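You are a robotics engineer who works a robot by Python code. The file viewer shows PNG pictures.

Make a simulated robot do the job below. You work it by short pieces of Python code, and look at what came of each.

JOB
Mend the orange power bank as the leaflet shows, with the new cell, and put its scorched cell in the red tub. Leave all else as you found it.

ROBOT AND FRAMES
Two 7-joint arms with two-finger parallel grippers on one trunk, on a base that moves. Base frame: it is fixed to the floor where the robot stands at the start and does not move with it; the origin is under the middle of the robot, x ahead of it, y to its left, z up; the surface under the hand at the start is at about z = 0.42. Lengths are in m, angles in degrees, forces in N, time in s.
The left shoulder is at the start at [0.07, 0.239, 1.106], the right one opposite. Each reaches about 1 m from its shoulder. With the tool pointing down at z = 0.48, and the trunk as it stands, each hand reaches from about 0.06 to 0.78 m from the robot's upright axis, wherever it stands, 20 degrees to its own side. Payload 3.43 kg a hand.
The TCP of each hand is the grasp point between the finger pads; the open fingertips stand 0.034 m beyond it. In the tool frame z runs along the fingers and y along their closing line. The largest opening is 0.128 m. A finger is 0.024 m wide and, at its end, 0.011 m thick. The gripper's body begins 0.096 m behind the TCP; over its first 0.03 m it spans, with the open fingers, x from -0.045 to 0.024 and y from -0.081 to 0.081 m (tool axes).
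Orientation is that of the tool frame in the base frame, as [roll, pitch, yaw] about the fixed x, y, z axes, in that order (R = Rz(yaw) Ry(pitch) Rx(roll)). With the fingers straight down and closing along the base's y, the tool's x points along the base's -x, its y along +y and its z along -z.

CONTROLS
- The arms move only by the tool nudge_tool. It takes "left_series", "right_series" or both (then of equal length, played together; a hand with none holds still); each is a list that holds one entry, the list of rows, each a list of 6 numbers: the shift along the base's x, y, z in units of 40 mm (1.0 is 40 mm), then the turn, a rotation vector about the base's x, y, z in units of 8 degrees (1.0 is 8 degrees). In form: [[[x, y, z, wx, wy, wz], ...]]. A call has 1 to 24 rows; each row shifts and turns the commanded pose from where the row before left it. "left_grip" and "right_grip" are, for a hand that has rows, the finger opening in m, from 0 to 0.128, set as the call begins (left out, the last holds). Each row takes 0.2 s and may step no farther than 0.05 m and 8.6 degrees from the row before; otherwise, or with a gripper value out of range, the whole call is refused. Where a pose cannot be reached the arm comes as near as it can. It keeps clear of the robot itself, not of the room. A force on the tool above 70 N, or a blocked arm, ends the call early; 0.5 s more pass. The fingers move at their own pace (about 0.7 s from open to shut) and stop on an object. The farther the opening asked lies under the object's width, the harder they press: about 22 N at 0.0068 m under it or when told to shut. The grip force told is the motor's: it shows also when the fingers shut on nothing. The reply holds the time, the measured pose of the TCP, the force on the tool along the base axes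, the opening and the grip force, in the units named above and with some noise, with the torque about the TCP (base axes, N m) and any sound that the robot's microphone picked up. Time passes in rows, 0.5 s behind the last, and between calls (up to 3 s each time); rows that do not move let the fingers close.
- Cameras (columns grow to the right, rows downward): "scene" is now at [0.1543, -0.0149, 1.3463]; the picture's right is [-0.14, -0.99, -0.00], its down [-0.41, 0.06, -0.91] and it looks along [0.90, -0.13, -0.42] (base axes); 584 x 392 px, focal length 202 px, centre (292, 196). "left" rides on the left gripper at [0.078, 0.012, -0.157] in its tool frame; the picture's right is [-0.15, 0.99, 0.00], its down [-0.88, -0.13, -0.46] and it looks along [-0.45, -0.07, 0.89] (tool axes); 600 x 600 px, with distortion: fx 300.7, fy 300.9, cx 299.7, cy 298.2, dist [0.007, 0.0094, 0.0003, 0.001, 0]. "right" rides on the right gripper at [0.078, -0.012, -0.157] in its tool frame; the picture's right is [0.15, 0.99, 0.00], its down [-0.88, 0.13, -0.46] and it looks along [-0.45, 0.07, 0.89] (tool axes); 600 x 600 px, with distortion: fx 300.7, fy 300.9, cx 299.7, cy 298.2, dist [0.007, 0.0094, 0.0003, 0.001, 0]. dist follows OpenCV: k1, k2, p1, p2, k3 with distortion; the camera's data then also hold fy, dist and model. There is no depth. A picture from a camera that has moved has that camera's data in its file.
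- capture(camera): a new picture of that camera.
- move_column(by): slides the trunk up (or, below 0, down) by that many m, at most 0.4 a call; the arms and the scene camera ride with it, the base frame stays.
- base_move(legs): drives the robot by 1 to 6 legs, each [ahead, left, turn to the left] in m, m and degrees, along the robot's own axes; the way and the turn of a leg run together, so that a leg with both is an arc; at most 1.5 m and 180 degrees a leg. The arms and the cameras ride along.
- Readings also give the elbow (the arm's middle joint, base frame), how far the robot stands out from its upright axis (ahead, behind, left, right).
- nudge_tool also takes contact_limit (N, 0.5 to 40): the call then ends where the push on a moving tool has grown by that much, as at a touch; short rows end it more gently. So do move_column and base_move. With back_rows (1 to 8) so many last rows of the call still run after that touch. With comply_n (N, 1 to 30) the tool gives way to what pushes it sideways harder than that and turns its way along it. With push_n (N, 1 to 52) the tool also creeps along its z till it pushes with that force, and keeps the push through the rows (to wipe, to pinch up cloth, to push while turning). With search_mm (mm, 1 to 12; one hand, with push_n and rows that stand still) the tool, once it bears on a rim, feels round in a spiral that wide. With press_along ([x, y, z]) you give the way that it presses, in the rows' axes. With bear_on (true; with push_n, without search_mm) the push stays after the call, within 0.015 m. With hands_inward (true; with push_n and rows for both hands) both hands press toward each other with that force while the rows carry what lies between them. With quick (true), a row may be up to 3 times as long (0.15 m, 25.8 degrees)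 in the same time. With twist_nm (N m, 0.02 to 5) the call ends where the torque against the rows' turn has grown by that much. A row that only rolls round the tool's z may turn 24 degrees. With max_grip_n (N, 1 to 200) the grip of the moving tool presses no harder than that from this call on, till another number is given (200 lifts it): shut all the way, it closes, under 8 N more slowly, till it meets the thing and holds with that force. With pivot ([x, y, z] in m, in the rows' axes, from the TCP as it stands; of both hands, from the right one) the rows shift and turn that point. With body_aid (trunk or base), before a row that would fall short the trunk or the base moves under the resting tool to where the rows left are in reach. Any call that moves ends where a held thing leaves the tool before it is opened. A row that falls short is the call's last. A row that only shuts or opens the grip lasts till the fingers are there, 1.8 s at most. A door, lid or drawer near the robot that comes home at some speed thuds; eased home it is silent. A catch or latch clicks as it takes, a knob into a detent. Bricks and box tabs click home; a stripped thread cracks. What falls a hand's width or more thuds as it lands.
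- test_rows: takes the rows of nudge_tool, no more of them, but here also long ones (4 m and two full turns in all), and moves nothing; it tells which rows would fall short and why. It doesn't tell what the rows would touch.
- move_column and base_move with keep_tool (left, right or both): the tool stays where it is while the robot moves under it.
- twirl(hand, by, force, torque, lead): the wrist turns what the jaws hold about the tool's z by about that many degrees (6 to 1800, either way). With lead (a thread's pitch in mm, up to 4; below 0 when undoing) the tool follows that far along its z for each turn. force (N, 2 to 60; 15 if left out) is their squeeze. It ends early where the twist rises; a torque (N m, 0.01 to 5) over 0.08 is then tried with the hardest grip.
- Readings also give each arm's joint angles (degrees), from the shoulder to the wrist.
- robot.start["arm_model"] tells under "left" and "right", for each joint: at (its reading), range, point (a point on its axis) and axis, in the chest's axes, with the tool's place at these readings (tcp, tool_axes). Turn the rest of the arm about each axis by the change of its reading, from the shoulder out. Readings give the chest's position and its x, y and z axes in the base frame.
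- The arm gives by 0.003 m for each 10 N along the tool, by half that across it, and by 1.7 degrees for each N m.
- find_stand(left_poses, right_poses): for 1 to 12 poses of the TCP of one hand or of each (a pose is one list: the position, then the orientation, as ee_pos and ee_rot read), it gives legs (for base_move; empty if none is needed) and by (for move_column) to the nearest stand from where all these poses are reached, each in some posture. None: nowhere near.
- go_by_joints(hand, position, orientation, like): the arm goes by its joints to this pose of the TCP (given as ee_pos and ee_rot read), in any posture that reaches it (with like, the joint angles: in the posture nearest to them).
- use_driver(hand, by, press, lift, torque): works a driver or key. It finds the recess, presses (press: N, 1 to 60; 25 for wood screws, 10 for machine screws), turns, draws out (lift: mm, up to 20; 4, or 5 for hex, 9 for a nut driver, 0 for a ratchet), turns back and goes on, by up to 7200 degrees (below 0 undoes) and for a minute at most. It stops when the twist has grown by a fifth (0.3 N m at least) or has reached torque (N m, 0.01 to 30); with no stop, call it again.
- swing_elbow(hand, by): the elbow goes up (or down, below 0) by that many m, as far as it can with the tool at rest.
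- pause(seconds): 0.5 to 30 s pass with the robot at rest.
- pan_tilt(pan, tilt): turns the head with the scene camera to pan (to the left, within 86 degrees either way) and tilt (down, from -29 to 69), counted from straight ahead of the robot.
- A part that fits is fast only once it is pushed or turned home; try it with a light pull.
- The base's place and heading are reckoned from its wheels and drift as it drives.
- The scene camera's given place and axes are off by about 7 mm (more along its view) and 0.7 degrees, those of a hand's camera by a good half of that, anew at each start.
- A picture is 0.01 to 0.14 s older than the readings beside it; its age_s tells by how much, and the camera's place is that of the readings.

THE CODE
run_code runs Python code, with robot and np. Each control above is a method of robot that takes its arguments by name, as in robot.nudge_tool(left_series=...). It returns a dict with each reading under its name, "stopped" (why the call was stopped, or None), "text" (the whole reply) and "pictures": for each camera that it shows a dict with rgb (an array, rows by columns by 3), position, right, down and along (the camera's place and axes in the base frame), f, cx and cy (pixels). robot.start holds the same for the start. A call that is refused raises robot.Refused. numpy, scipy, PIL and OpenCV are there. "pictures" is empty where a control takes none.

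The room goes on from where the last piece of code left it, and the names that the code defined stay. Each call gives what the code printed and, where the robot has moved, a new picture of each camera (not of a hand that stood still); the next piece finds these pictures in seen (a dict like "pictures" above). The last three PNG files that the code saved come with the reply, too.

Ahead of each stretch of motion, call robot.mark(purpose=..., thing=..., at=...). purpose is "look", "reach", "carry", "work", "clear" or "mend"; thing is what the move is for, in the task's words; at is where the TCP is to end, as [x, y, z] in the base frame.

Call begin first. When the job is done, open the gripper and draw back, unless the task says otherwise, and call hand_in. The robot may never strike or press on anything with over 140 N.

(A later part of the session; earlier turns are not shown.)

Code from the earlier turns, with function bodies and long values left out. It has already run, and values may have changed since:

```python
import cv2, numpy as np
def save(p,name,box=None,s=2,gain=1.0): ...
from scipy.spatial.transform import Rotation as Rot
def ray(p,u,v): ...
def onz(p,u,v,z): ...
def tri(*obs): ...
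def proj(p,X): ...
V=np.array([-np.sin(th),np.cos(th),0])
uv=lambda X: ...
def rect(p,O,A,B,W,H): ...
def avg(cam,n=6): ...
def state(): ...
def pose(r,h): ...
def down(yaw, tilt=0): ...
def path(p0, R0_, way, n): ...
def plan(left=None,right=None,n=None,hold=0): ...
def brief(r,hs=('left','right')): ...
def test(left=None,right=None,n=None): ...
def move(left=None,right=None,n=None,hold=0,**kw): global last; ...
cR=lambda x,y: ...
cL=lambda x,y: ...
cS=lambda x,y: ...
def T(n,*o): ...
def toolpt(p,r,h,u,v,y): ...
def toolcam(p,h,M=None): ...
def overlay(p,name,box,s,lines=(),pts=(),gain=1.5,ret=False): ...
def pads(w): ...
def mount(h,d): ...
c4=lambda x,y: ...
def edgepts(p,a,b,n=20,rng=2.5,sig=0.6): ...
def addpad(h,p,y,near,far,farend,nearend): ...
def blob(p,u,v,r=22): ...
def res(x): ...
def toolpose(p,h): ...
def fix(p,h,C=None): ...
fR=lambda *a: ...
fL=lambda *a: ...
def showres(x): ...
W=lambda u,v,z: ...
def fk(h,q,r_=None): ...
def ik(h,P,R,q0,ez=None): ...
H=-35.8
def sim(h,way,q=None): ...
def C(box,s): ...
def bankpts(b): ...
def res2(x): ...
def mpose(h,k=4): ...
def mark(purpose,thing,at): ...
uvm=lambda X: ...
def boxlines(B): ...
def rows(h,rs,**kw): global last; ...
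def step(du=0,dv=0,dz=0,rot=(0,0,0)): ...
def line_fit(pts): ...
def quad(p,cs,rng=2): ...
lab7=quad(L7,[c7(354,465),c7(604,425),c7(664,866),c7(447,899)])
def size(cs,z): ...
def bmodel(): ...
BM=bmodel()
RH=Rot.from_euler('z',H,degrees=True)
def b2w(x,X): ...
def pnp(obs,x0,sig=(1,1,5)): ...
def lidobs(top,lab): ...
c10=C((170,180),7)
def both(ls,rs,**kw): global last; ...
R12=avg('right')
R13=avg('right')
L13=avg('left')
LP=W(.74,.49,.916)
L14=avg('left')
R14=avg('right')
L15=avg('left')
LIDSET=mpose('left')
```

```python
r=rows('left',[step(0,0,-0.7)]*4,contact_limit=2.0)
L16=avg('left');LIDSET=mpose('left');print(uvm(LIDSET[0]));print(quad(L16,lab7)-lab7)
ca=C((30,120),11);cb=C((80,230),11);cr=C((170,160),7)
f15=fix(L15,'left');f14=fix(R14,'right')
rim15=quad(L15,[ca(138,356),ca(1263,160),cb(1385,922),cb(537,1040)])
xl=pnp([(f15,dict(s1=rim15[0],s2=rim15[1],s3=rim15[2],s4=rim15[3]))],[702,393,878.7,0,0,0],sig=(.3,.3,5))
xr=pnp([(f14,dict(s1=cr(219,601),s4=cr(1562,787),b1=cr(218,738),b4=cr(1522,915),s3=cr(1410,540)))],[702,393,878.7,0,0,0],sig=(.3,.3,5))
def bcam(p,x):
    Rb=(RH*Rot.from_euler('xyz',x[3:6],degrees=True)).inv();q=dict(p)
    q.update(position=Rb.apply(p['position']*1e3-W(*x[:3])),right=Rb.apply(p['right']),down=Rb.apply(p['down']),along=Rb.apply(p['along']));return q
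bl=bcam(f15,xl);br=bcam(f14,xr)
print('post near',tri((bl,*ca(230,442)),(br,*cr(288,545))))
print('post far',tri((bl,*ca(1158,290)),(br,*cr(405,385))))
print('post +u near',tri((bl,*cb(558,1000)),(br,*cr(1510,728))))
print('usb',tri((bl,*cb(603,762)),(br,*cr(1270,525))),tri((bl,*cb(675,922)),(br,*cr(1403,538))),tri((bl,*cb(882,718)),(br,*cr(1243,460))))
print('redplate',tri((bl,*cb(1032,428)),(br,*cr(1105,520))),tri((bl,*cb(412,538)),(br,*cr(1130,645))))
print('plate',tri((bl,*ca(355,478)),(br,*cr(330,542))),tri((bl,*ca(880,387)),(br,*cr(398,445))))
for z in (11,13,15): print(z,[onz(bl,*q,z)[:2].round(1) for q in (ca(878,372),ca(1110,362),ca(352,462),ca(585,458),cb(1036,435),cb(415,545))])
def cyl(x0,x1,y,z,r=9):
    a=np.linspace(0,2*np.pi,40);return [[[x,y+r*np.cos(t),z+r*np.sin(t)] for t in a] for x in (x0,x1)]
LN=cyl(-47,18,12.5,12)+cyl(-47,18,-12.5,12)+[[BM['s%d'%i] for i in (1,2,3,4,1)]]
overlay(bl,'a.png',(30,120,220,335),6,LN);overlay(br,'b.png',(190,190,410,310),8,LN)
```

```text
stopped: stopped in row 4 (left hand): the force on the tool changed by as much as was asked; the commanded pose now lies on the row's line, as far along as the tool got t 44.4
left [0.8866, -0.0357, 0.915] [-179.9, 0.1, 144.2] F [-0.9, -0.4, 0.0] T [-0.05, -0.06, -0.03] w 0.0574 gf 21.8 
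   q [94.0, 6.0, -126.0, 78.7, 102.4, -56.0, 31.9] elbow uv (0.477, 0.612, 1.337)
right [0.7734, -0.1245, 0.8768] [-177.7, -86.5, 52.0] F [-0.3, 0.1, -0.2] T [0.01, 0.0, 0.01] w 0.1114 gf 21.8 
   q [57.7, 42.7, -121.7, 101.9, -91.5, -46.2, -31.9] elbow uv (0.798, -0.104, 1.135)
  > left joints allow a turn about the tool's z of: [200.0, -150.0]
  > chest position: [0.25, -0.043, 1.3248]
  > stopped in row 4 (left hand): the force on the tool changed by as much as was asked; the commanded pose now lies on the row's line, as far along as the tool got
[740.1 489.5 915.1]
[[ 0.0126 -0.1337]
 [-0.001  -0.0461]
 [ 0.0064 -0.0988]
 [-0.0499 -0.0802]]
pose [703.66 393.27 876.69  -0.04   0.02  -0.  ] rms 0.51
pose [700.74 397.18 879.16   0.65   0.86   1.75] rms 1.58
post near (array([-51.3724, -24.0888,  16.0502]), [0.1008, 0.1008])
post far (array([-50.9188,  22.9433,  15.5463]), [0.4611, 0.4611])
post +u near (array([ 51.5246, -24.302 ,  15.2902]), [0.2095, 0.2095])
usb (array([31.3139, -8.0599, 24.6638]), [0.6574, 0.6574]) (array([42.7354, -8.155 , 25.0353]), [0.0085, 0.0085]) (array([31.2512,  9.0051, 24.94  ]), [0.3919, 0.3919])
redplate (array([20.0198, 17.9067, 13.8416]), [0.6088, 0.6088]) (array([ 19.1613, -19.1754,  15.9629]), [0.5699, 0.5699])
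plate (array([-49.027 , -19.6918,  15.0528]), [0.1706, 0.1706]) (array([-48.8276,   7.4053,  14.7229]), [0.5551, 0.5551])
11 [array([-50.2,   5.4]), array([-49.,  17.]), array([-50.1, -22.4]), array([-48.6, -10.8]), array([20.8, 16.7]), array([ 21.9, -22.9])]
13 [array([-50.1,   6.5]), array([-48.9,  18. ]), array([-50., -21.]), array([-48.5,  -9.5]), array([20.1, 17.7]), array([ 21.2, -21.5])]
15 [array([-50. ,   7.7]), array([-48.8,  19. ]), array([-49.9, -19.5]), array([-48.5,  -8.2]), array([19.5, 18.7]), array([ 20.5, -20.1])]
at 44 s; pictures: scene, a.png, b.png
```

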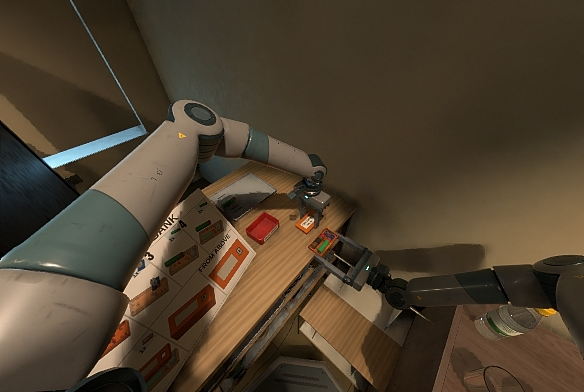

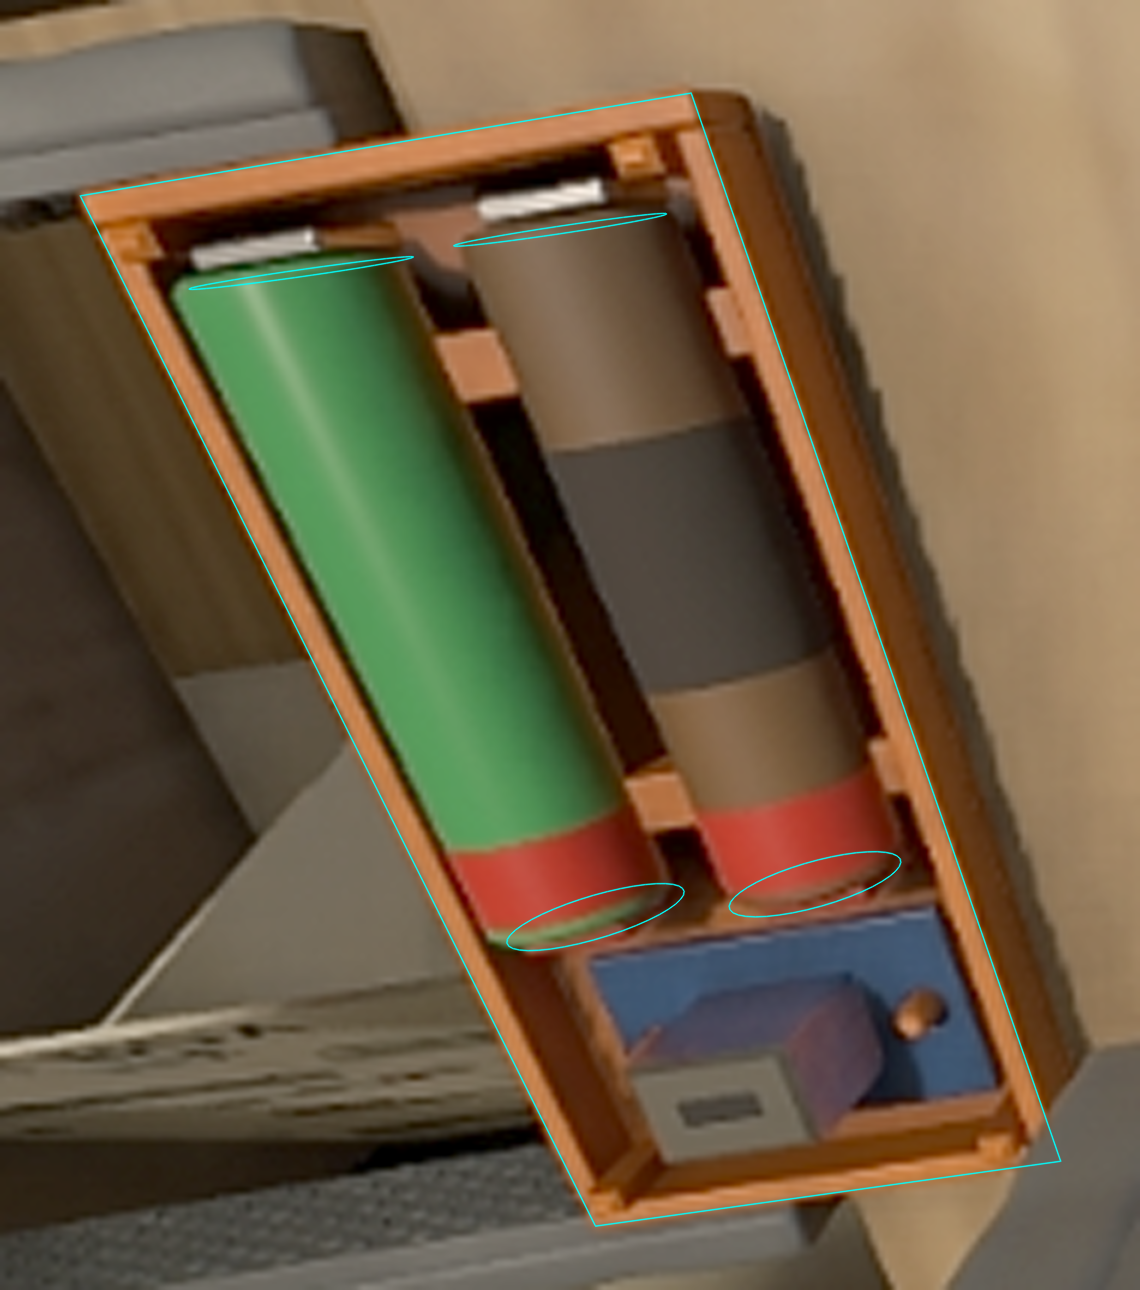

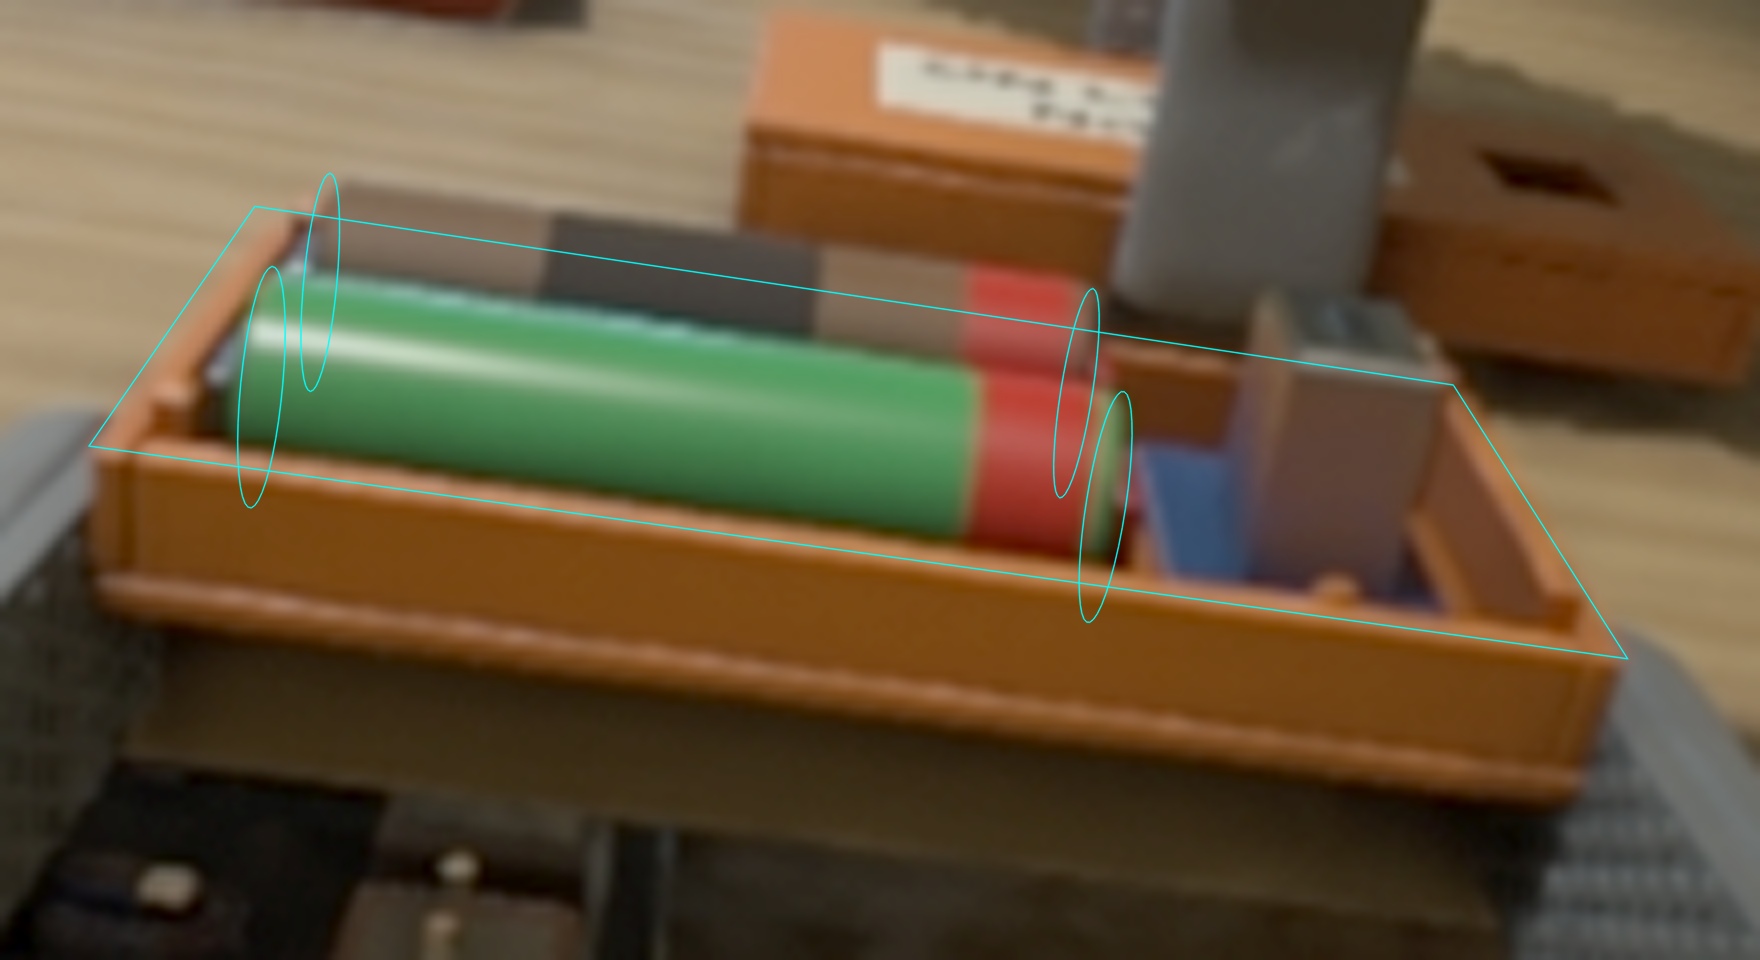

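```python
mark("clear","lid of the orange power bank",W(.74,.4895,.95))
r=rows('left',[step()],left_grip=0.074)
L17=avg('left');print(quad(L17,lab7)-lab7)
CP=W(.6875,.415,.945)
mark("reach","scorched cell",W(.6875,.415,.929))
r=move(left=[(W(.74,.4885,.952),down(H+1)),(W(.712,.45,.975),down(H+45)),(W(.689,.417,.963),down(H+87)),(CP,down(H+90))],hold=2)
L18=avg('left');R18=avg('right');P,R=mpose('left');print(uvm(P))
save(L18,'a.png',box=(200,170,440,330),s=7,gain=1.5)
save(R18,'b.png',box=(190,150,410,310),s=8,gain=1.5)
```

```text
stopped: None t 45.0
left [0.8868, -0.0357, 0.9149] [-179.9, 0.0, 144.2] F [0.6, -0.6, -0.2] T [0.01, -0.01, 0.03] w 0.0746 gf 0.1 
   q [94.0, 6.0, -126.0, 78.6, 102.5, -56.1, 31.8] elbow uv (0.477, 0.612, 1.337)
right [0.7735, -0.1245, 0.8768] [-177.8, -86.5, 52.0] F [-0.2, 0.5, -0.3] T [-0.04, 0.01, 0.01] w 0.1114 gf 22.0 
   q [57.7, 42.7, -121.7, 102.0, -91.4, -46.2, -31.9] elbow uv (0.798, -0.104, 1.135)
  > left_mean force: [-0.77, -0.18, 0.17]
  > right_mean force: [-0.54, 0.23, -0.73]
  > left joints allow a turn about the tool's z of: [200.0, -150.0]
  > chest position: [0.2501, -0.043, 1.3248]
[[-0.1848 -0.2628]
 [-0.2164 -0.1048]
 [-0.0863 -0.0686]
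 [-0.1675 -0.2075]]
stopped: None t 49.1
left [0.7995, -0.0665, 0.9449] [179.7, -0.1, -125.8] F [-0.1, -0.1, -0.1] T [-0.02, 0.03, 0.0] w 0.0746 gf 0.1 
   q [100.2, 4.3, -127.2, 95.6, 98.7, -53.3, 139.1] elbow uv (0.482, 0.598, 1.378)
  > left_mean force: [0.38, 0.33, -0.38]
  > right_mean force: [0.04, -0.2, -0.48]
  > left joints allow a turn about the tool's z of: [310.0, -40.0]
  > chest position: [0.2499, -0.0422, 1.326]
[687.4 414.5 944.9]
at 49 s; pictures: scene, left, a.png, b.png
```

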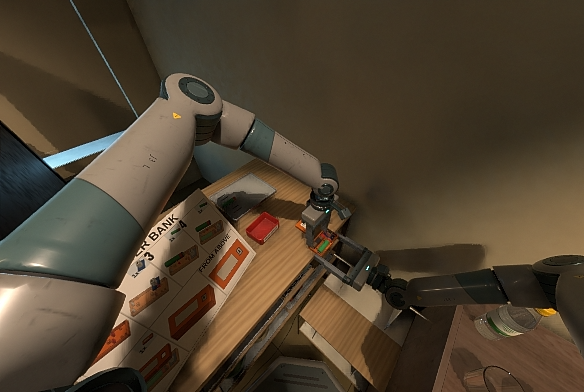

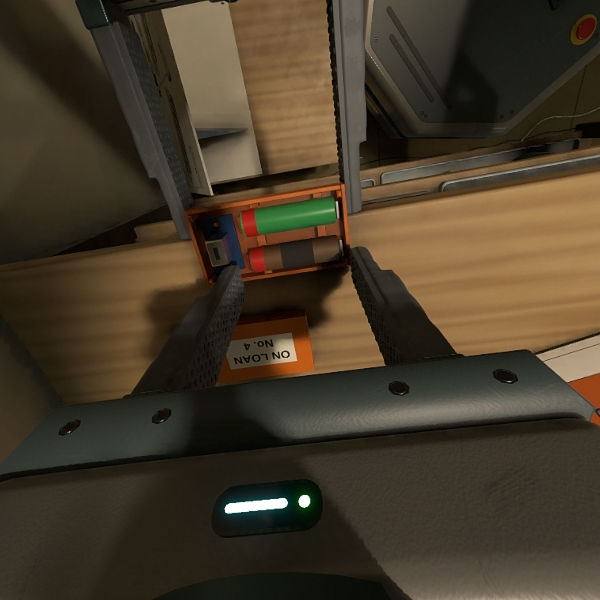

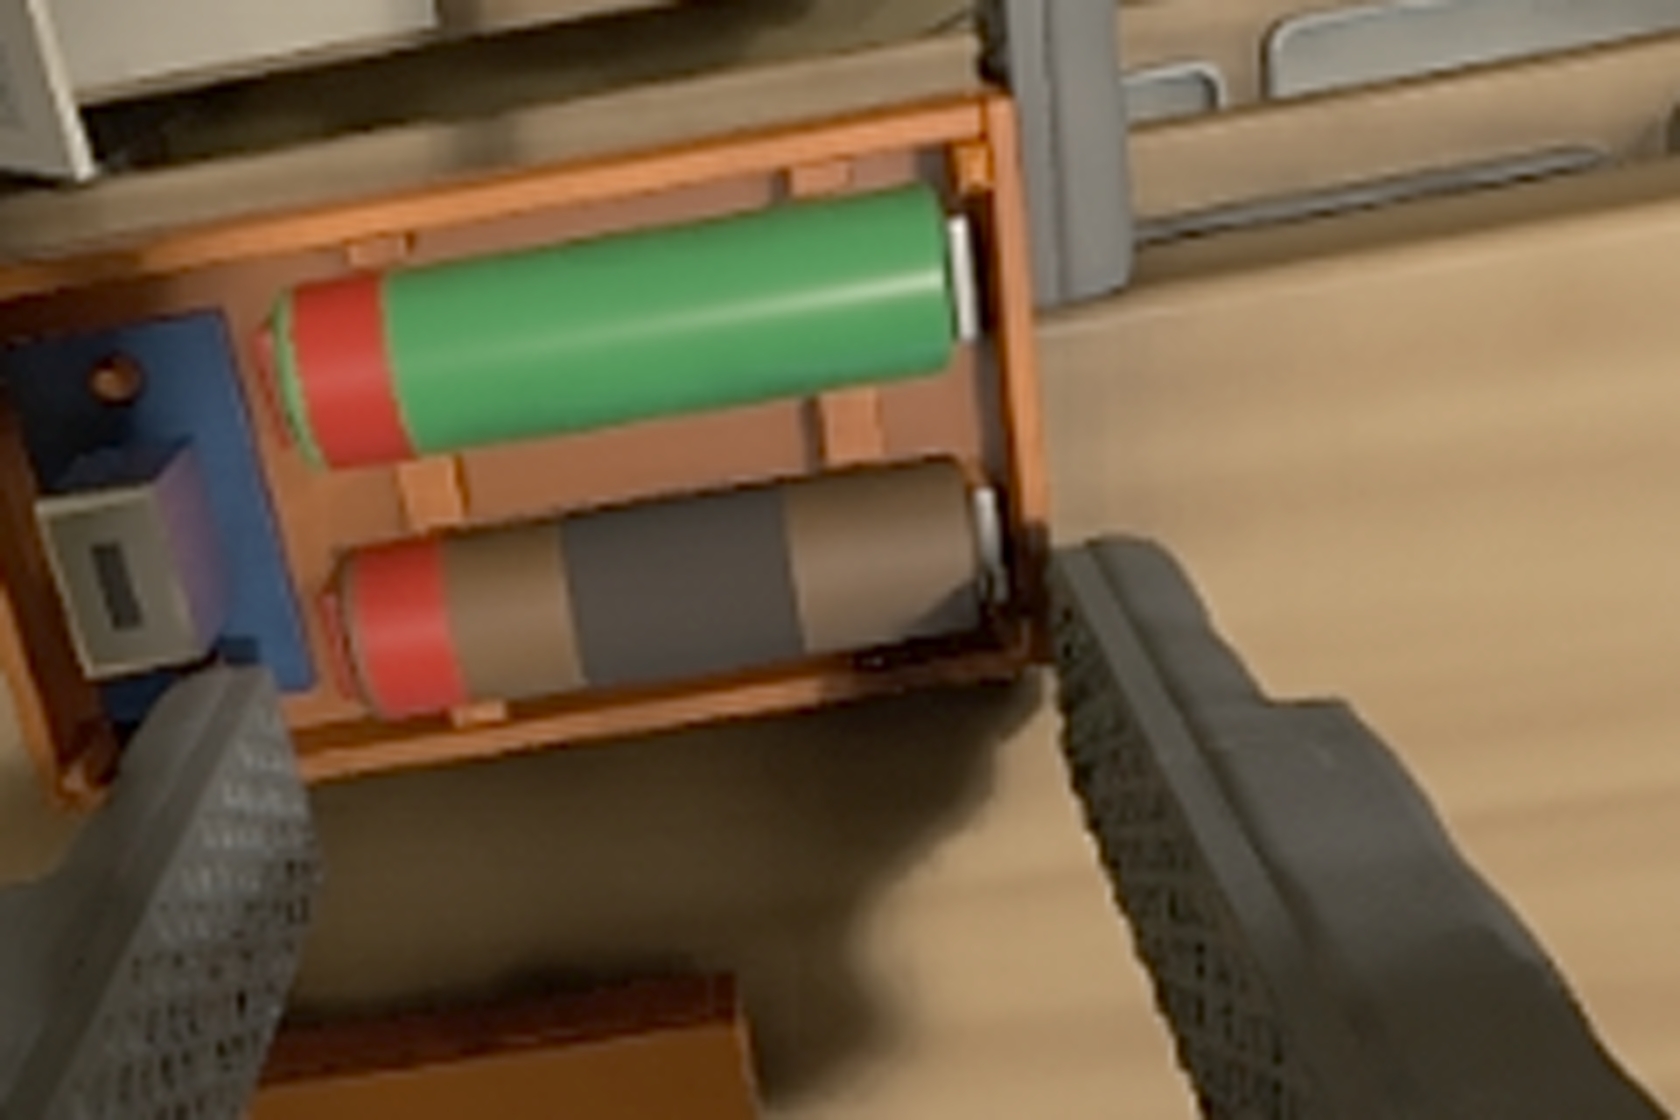

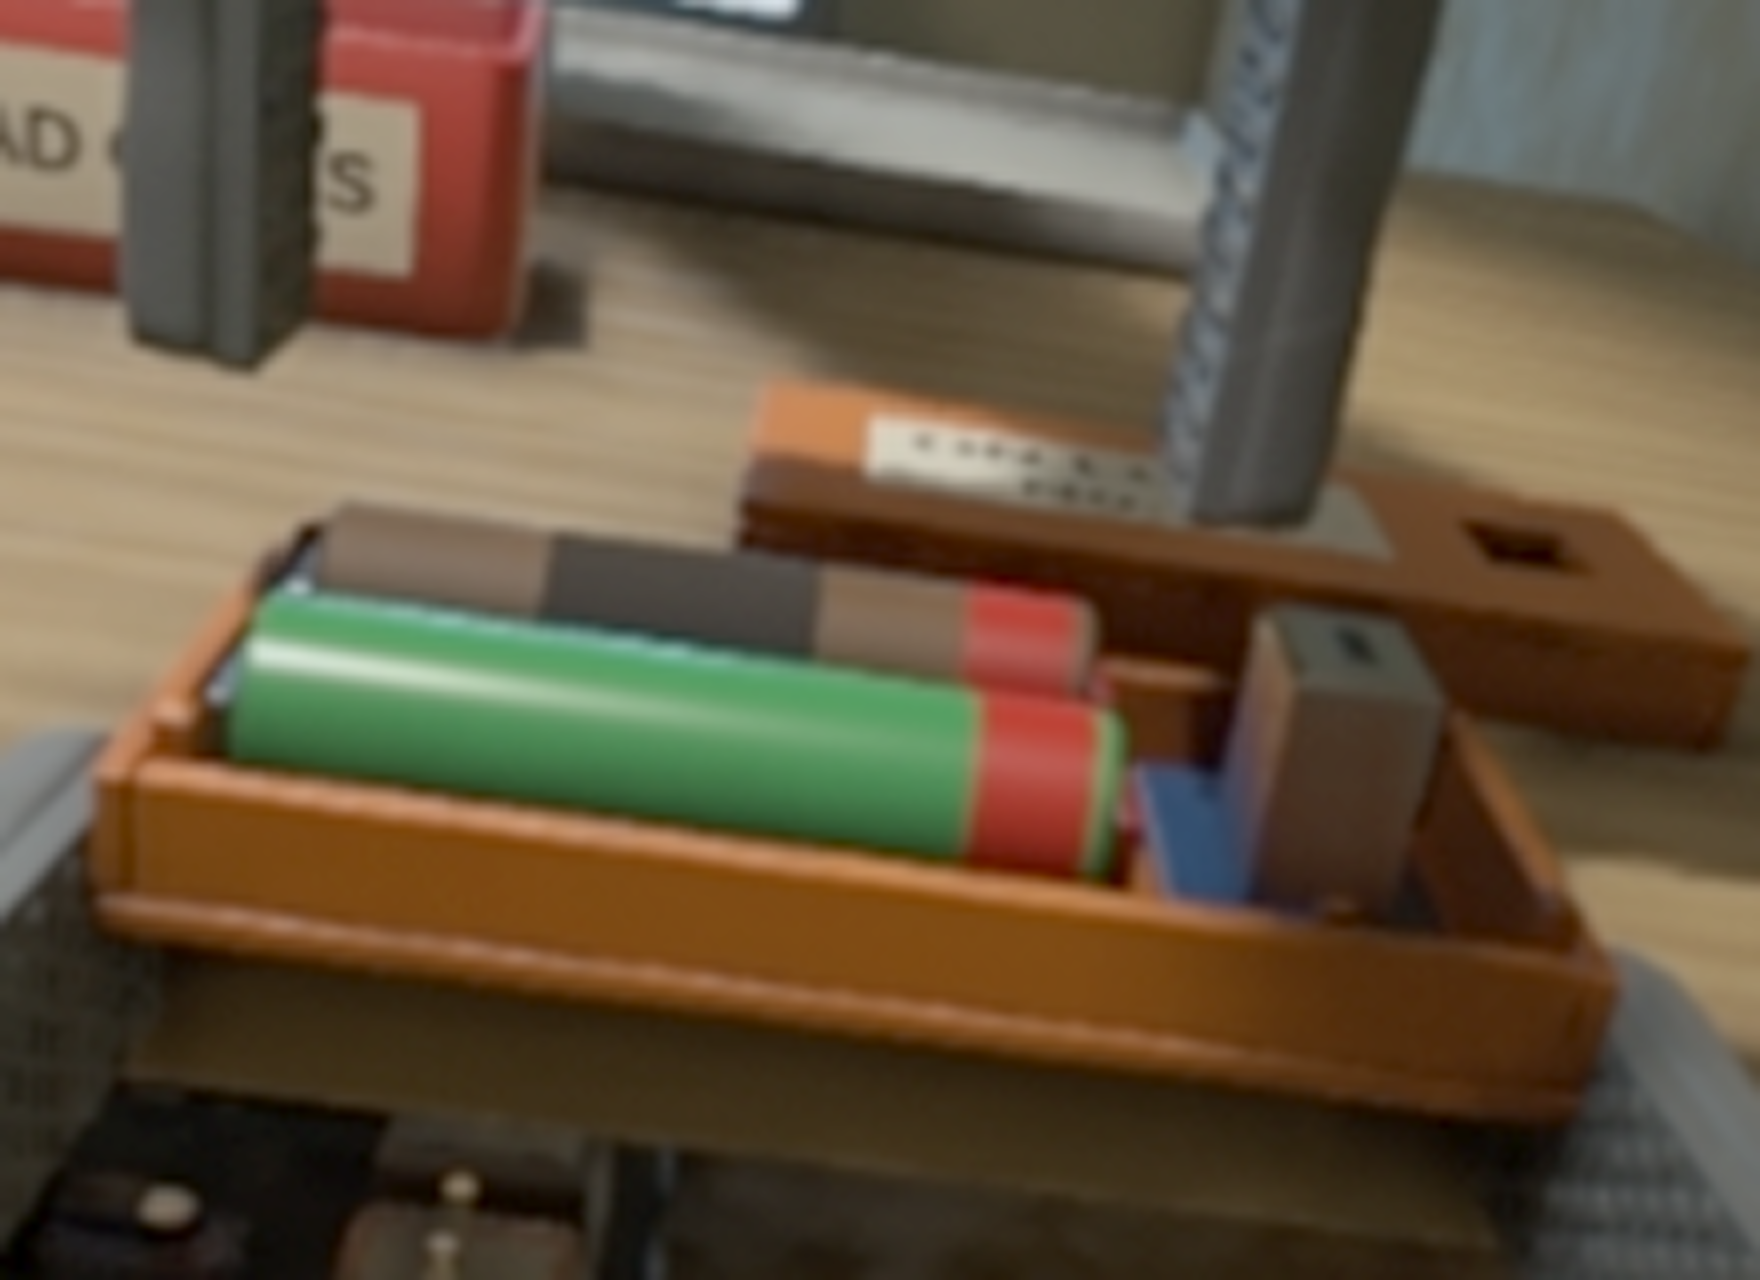

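```python
c18=C((200,170),7);d18=C((190,150),8)
f18=fix(L18,'left')
g=proj(f18,b2w([702.5,393.3,878.7,0,0,0],[BM['s%d'%i] for i in (1,2,3,4)]));print(g,c18(1010,90),c18(1058,668),c18(65,810))
def rimfit(L,g):
    rim=quad(L,g,1.5);f=fix(L,'left');x=pnp([(f,{'s%d'%(i+1):rim[i] for i in range(4)})],[702,393,878.7,0,0,0],sig=(.3,.3,5));return rim,x,bcam(f,x)
rim18,x18,bl18=rimfit(L18,[c18(1010,90),c18(1058,668),c18(65,810),(184.5,210)])
o12=dict(t1=c10(217,309),t2=c10(383,134),t3=c10(1458,295),t4=c10(1612,498),b1=c10(218,598),b4=c10(1524,775),s1=c10(218,462),s4=c10(1567,642),l1=c10(429,271),l2=c10(497,180),l3=c10(1112,273),l4=c10(1141,375))
f12=fix(R12,'right');x12=pnp([(f12,o12)],[703,397,879,0,0,0],sig=(.5,.5,.5));br=bcam(f12,x12);print(br['position'])
br18=dict(br,rgb=R18['rgb'])
print('fingers',tri((bl18,*c18(1048,546)),(br18,*d18(257,370))),tri((bl18,*c18(272,662)),(br18,*d18(1195,523))))
print('usb',tri((bl18,*c18(155,484)),(br18,*d18(1295,690)),(bl,*cb(603,762))),tri((bl18,*c18(197,658)),(br18,*d18(1262,606)),(bl,*cb(882,718))))
print('post',tri((bl18,*c18(975,172)),(br18,*d18(174,712)),(bl,*ca(230,442))))
print('plate',tri((bl18,*c18(956,218)),(br18,*d18(217,698)),(bl,*ca(355,478))),tri((bl18,*c18(984,490)),(br18,*d18(296,588)),(bl,*ca(880,387))))
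def tool_in_bank(L,x):
    P,R=toolpose(L,'left');Rb=(RH*Rot.from_euler('xyz',x[3:6],degrees=True)).inv();return Rb.apply(P*1e3-W(*x[:3])),Rb*R
Pb,Rb=tool_in_bank(L18,x18);print('tips',Pb+Rb.apply([[12,37.3,34],[12,-37.3,34]]))
LN=cyl(-48,17.3,13,11.7)+cyl(-48,17.3,-13,11.7)+[[BM['s%d'%i] for i in (1,2,3,4,1)]]+[Pb+Rb.apply(l)*1e3 for l in pads(.0746)]
overlay(bl18,'a.png',(175,170,385,310),8,LN);overlay(br18,'b.png',(190,150,410,310),8,LN)
```

```text
[[344.4969 181.0528]
 [351.0424 262.8753]
 [205.3754 284.5365]
 [180.3465 208.1443]] (343.8571428571429, 182.42857142857142) (350.7142857142857, 265.0) (208.85714285714286, 285.2857142857143)
pose [701.82 396.42 872.24   0.22   0.07   0.32] rms 2.09
pose [700.61 397.44 879.05   0.23  -0.07   0.03] rms 1.4
[  -8.2211 -188.4543   80.6886]
fingers (array([-53.0315,   9.7947,  31.3946]), [0.055, 0.055]) (array([23.9966,  9.5376, 30.4642]), [0.5113, 0.5113])
usb (array([32.0478, -8.5043, 23.9004]), [0.9264, 1.1918, 0.3496]) (array([31.7603,  9.29  , 25.0466]), [1.5882, 1.4535, 0.3561])
post (array([-51.2343, -23.8747,  15.5252]), [0.5187, 0.4323, 0.5656])
plate (array([-49.0777, -19.51  ,  15.0515]), [0.2401, 0.1444, 0.2146]) (array([-49.2019,   7.8386,  15.0378]), [0.4238, 0.2737, 0.3523])
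tips [[-51.9863   7.1958  38.7974]
 [ 22.6118   6.8707  38.3816]]
at 49 s; pictures: a.png, b.png
```

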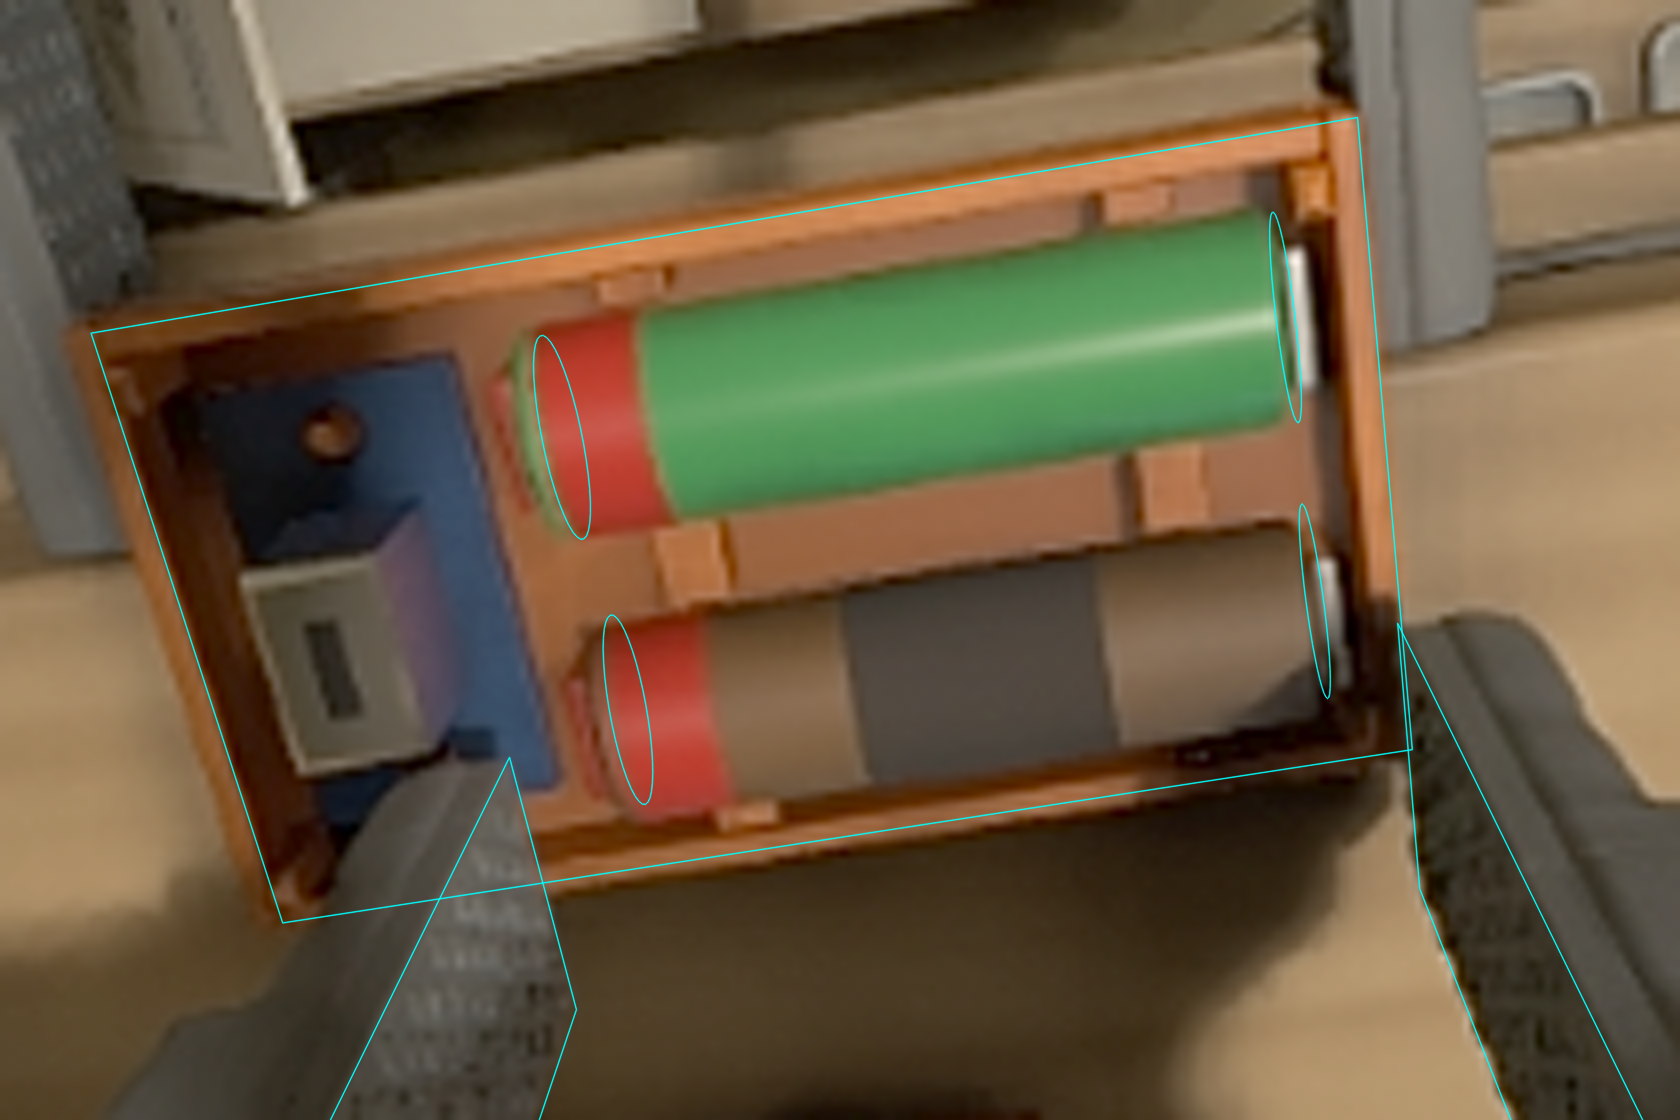

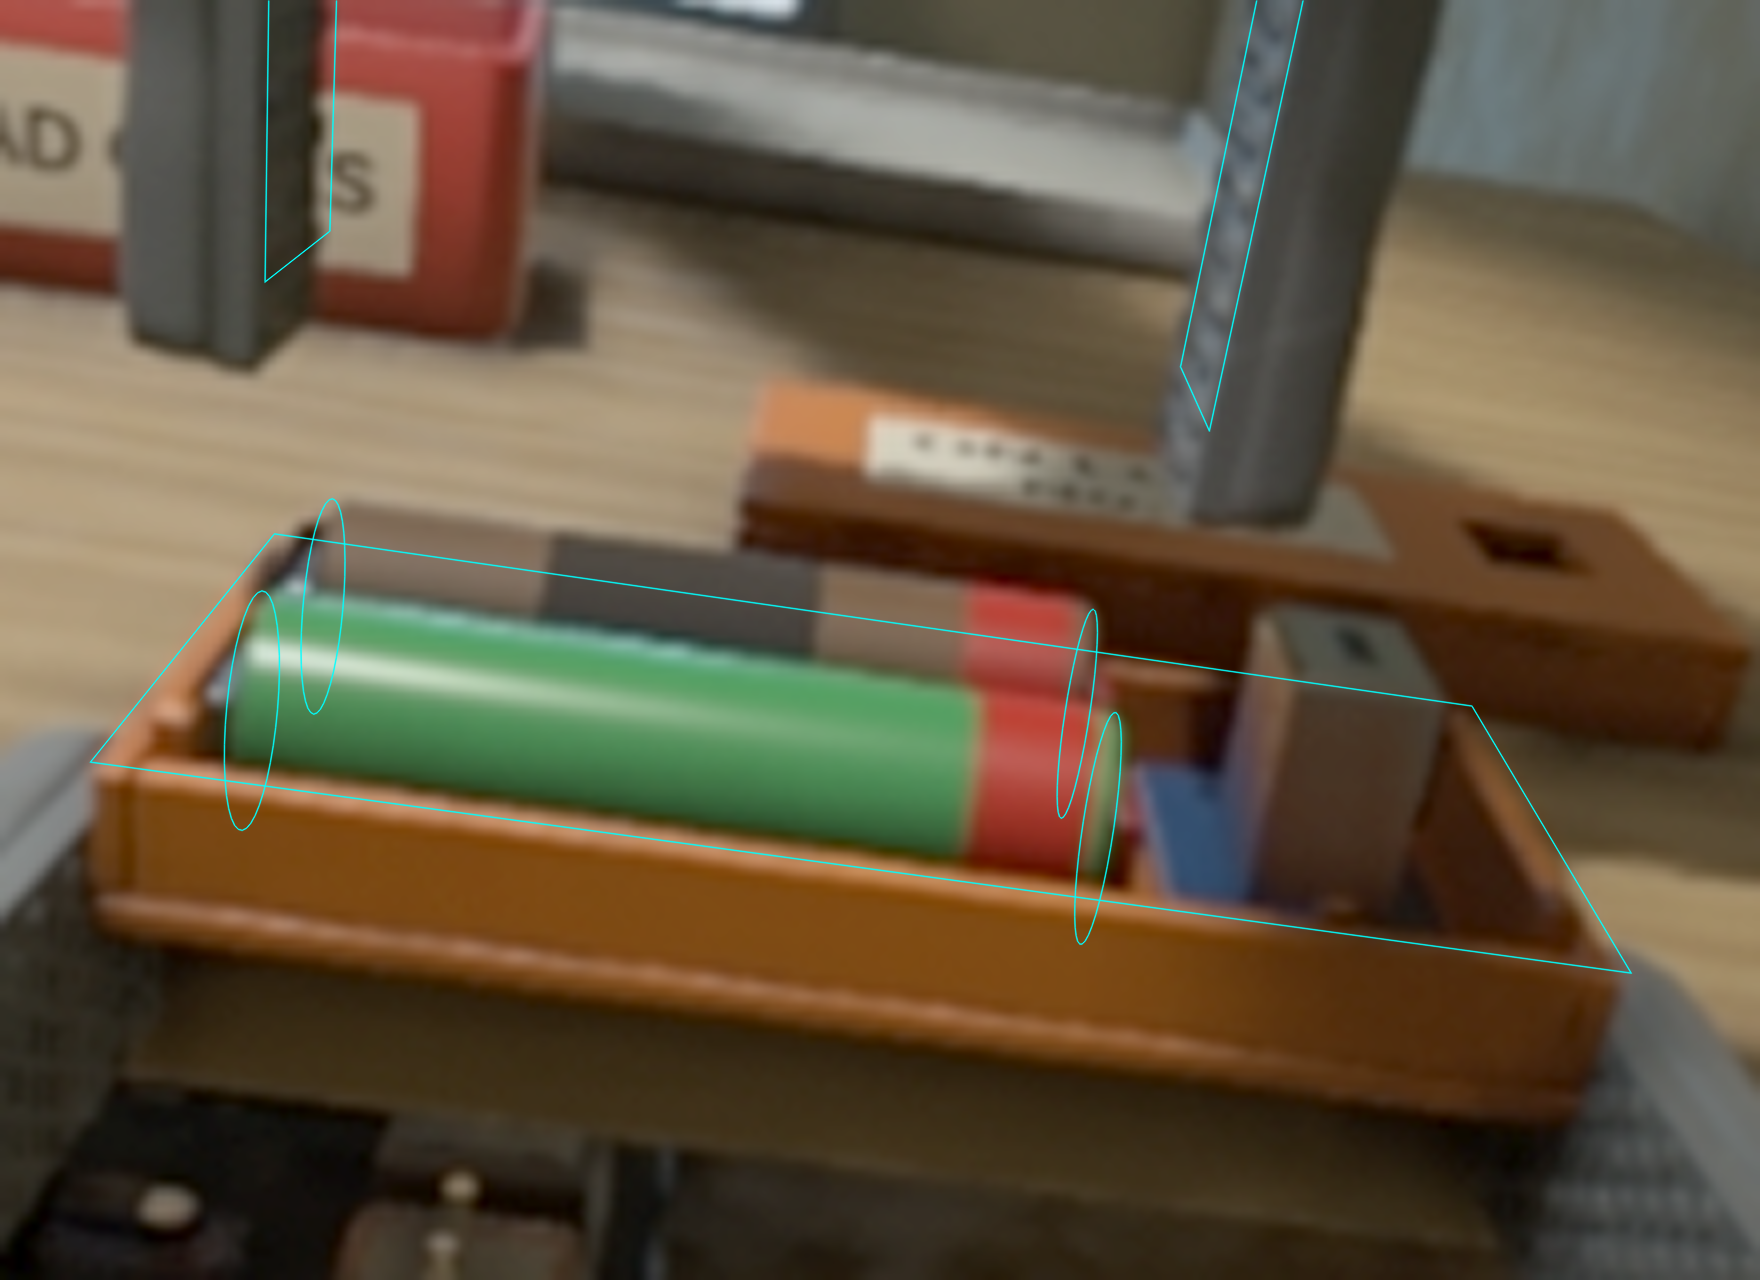

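```python
e18=C((175,170),8)
rim18,x18,bl18=rimfit(L18,[e18(1357,108),e18(1412,765),e18(266,935),e18(65,335)])
print('fingers',tri((bl18,*c18(1048,546)),(br18,*d18(257,370))),tri((bl18,*c18(272,662)),(br18,*d18(1195,523))))
print('usb',tri((bl18,*c18(155,484)),(br18,*d18(1295,690)),(bl,*cb(603,762))),tri((bl18,*c18(197,658)),(br18,*d18(1262,606)),(bl,*cb(882,718))))
print([onz(bl18,*c18(*q),25).round(1) for q in [(35,503),(155,484),(197,660),(88,680)]])
Pb,Rb=tool_in_bank(L18,x18);print('tips',Pb+Rb.apply([[12,37.3,34],[12,-37.3,34]]))
LN=cyl(-48,17.3,13,11.7)+cyl(-48,17.3,-13,11.7)+[[BM['s%d'%i] for i in (1,2,3,4,1)]]+[Pb+Rb.apply(l)*1e3 for l in pads(.0746)]
overlay(bl18,'a.png',(175,170,385,310),8,LN)
```

```text
pose [702.62 395.4  877.08   0.14  -0.01   0.15] rms 0.41
fingers (array([-53.0005,   8.9543,  31.6046]), [0.1006, 0.1006]) (array([22.9533,  8.9323, 30.4318]), [0.448, 0.448])
usb (array([31.3544, -8.5029, 23.7752]), [0.4793, 0.5323, 0.9699]) (array([31.0658,  9.1042, 24.8555]), [0.1794, 0.7563, 0.6074])
[array([42.4, -8.7, 25. ]), array([30.5, -8.7, 25. ]), array([31.2,  9.4, 25. ]), array([42.6,  9.7, 25. ])]
tips [[-52.7413   7.9957  34.0416]
 [ 21.8568   7.8993  33.5106]]
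at 49 s; pictures: a.png
```

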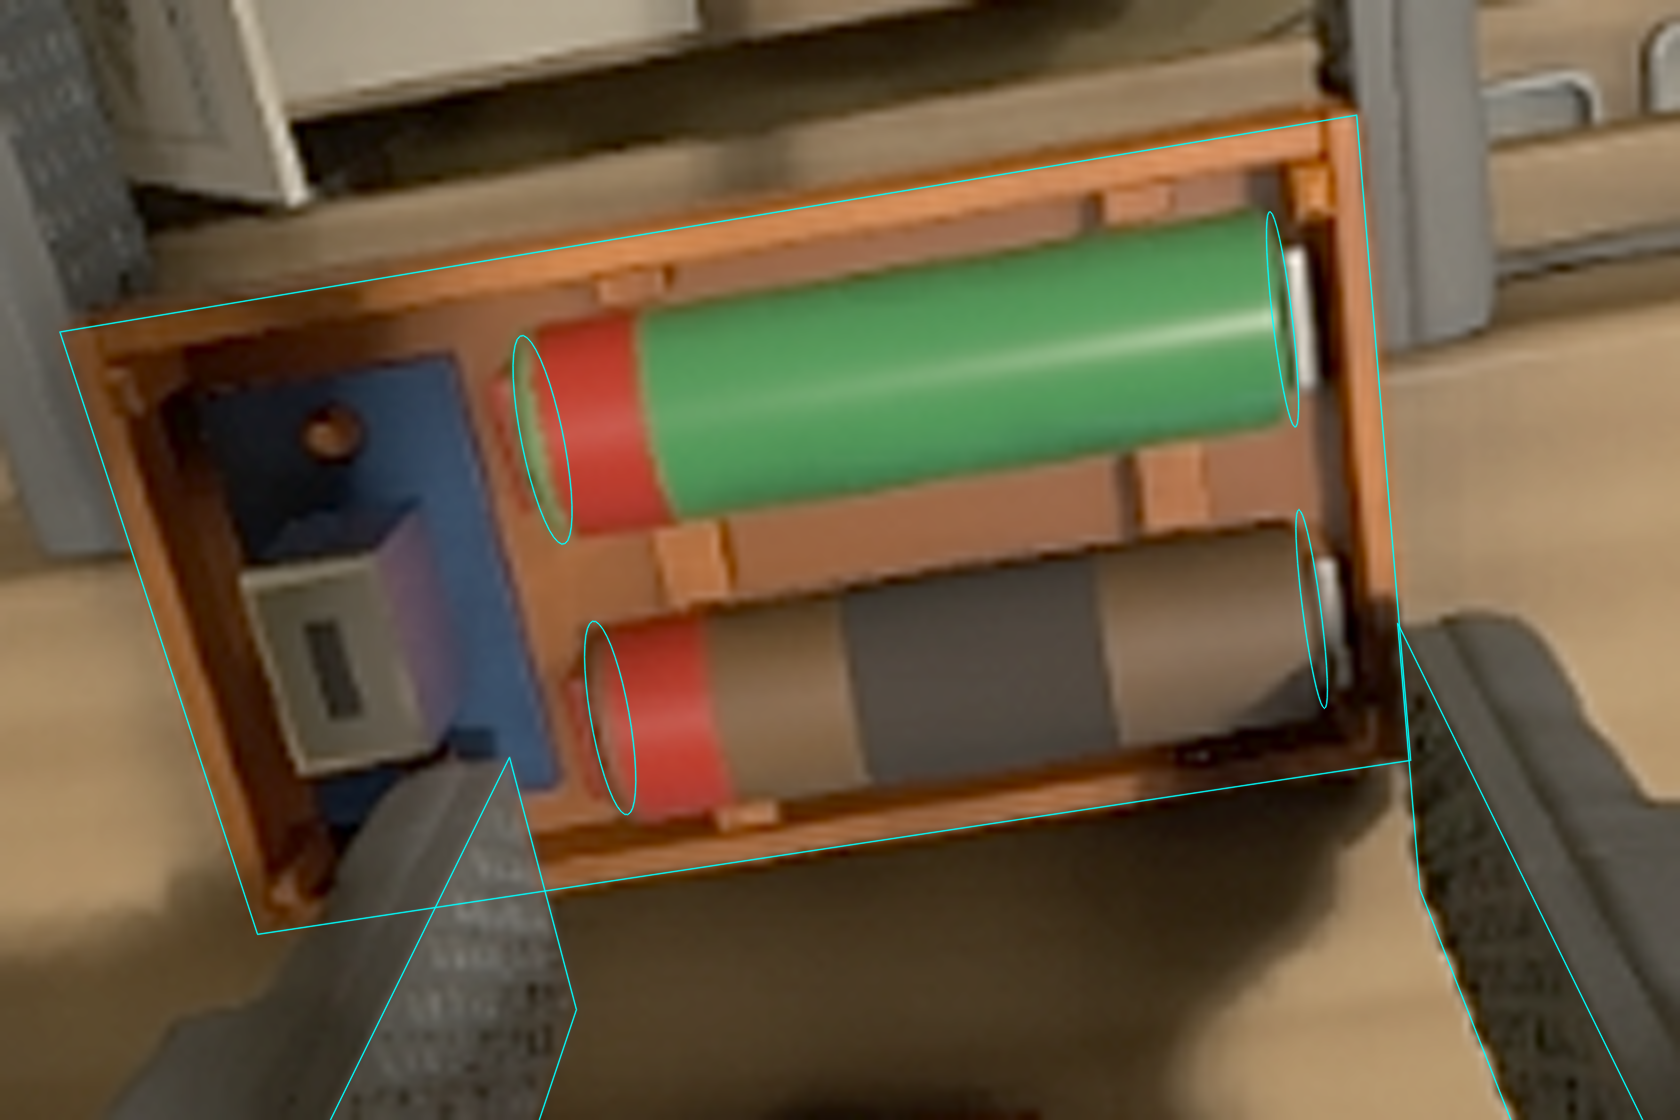

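```python
mark("reach","scorched cell",W(.6875,.416,.930))
r=rows('left',[step(0,0.7,-2.5,-0.2*V)]*2+[step(0,0,-2.5)]*2+[step(0,0,-1.2)]*4,left_grip=0.071,contact_limit=2.5)
L19=avg('left');R19=avg('right');P,R=mpose('left');print(uvm(P))
save(L19,'a.png',box=(165,170,385,310),s=8,gain=1.5)
save(R19,'b.png',box=(190,150,410,310),s=8,gain=1.6)
```

```text
stopped: None t 51.2
left [0.8002, -0.0644, 0.9308] [-179.8, -0.1, -125.8] F [0.5, -0.1, 0.1] T [0.0, -0.02, -0.02] w 0.0711 gf 0.1 
   q [97.2, 5.3, -125.6, 95.1, 94.8, -54.4, 140.2] elbow uv (0.479, 0.605, 1.363)
right [0.7735, -0.1246, 0.8768] [-177.7, -86.5, 52.0] F [0.4, 0.0, -0.6] T [-0.02, -0.02, -0.02] w 0.1114 gf 21.9 
   q [57.6, 42.5, -121.8, 101.6, -91.6, -46.4, -31.7] elbow uv (0.801, -0.102, 1.135)
  > left joints allow a turn about the tool's z of: [310.0, -40.0]
  > chest position: [0.2488, -0.0424, 1.3273]
[687.  415.7 930.9]
at 51 s; pictures: scene, left, a.png, b.png
```

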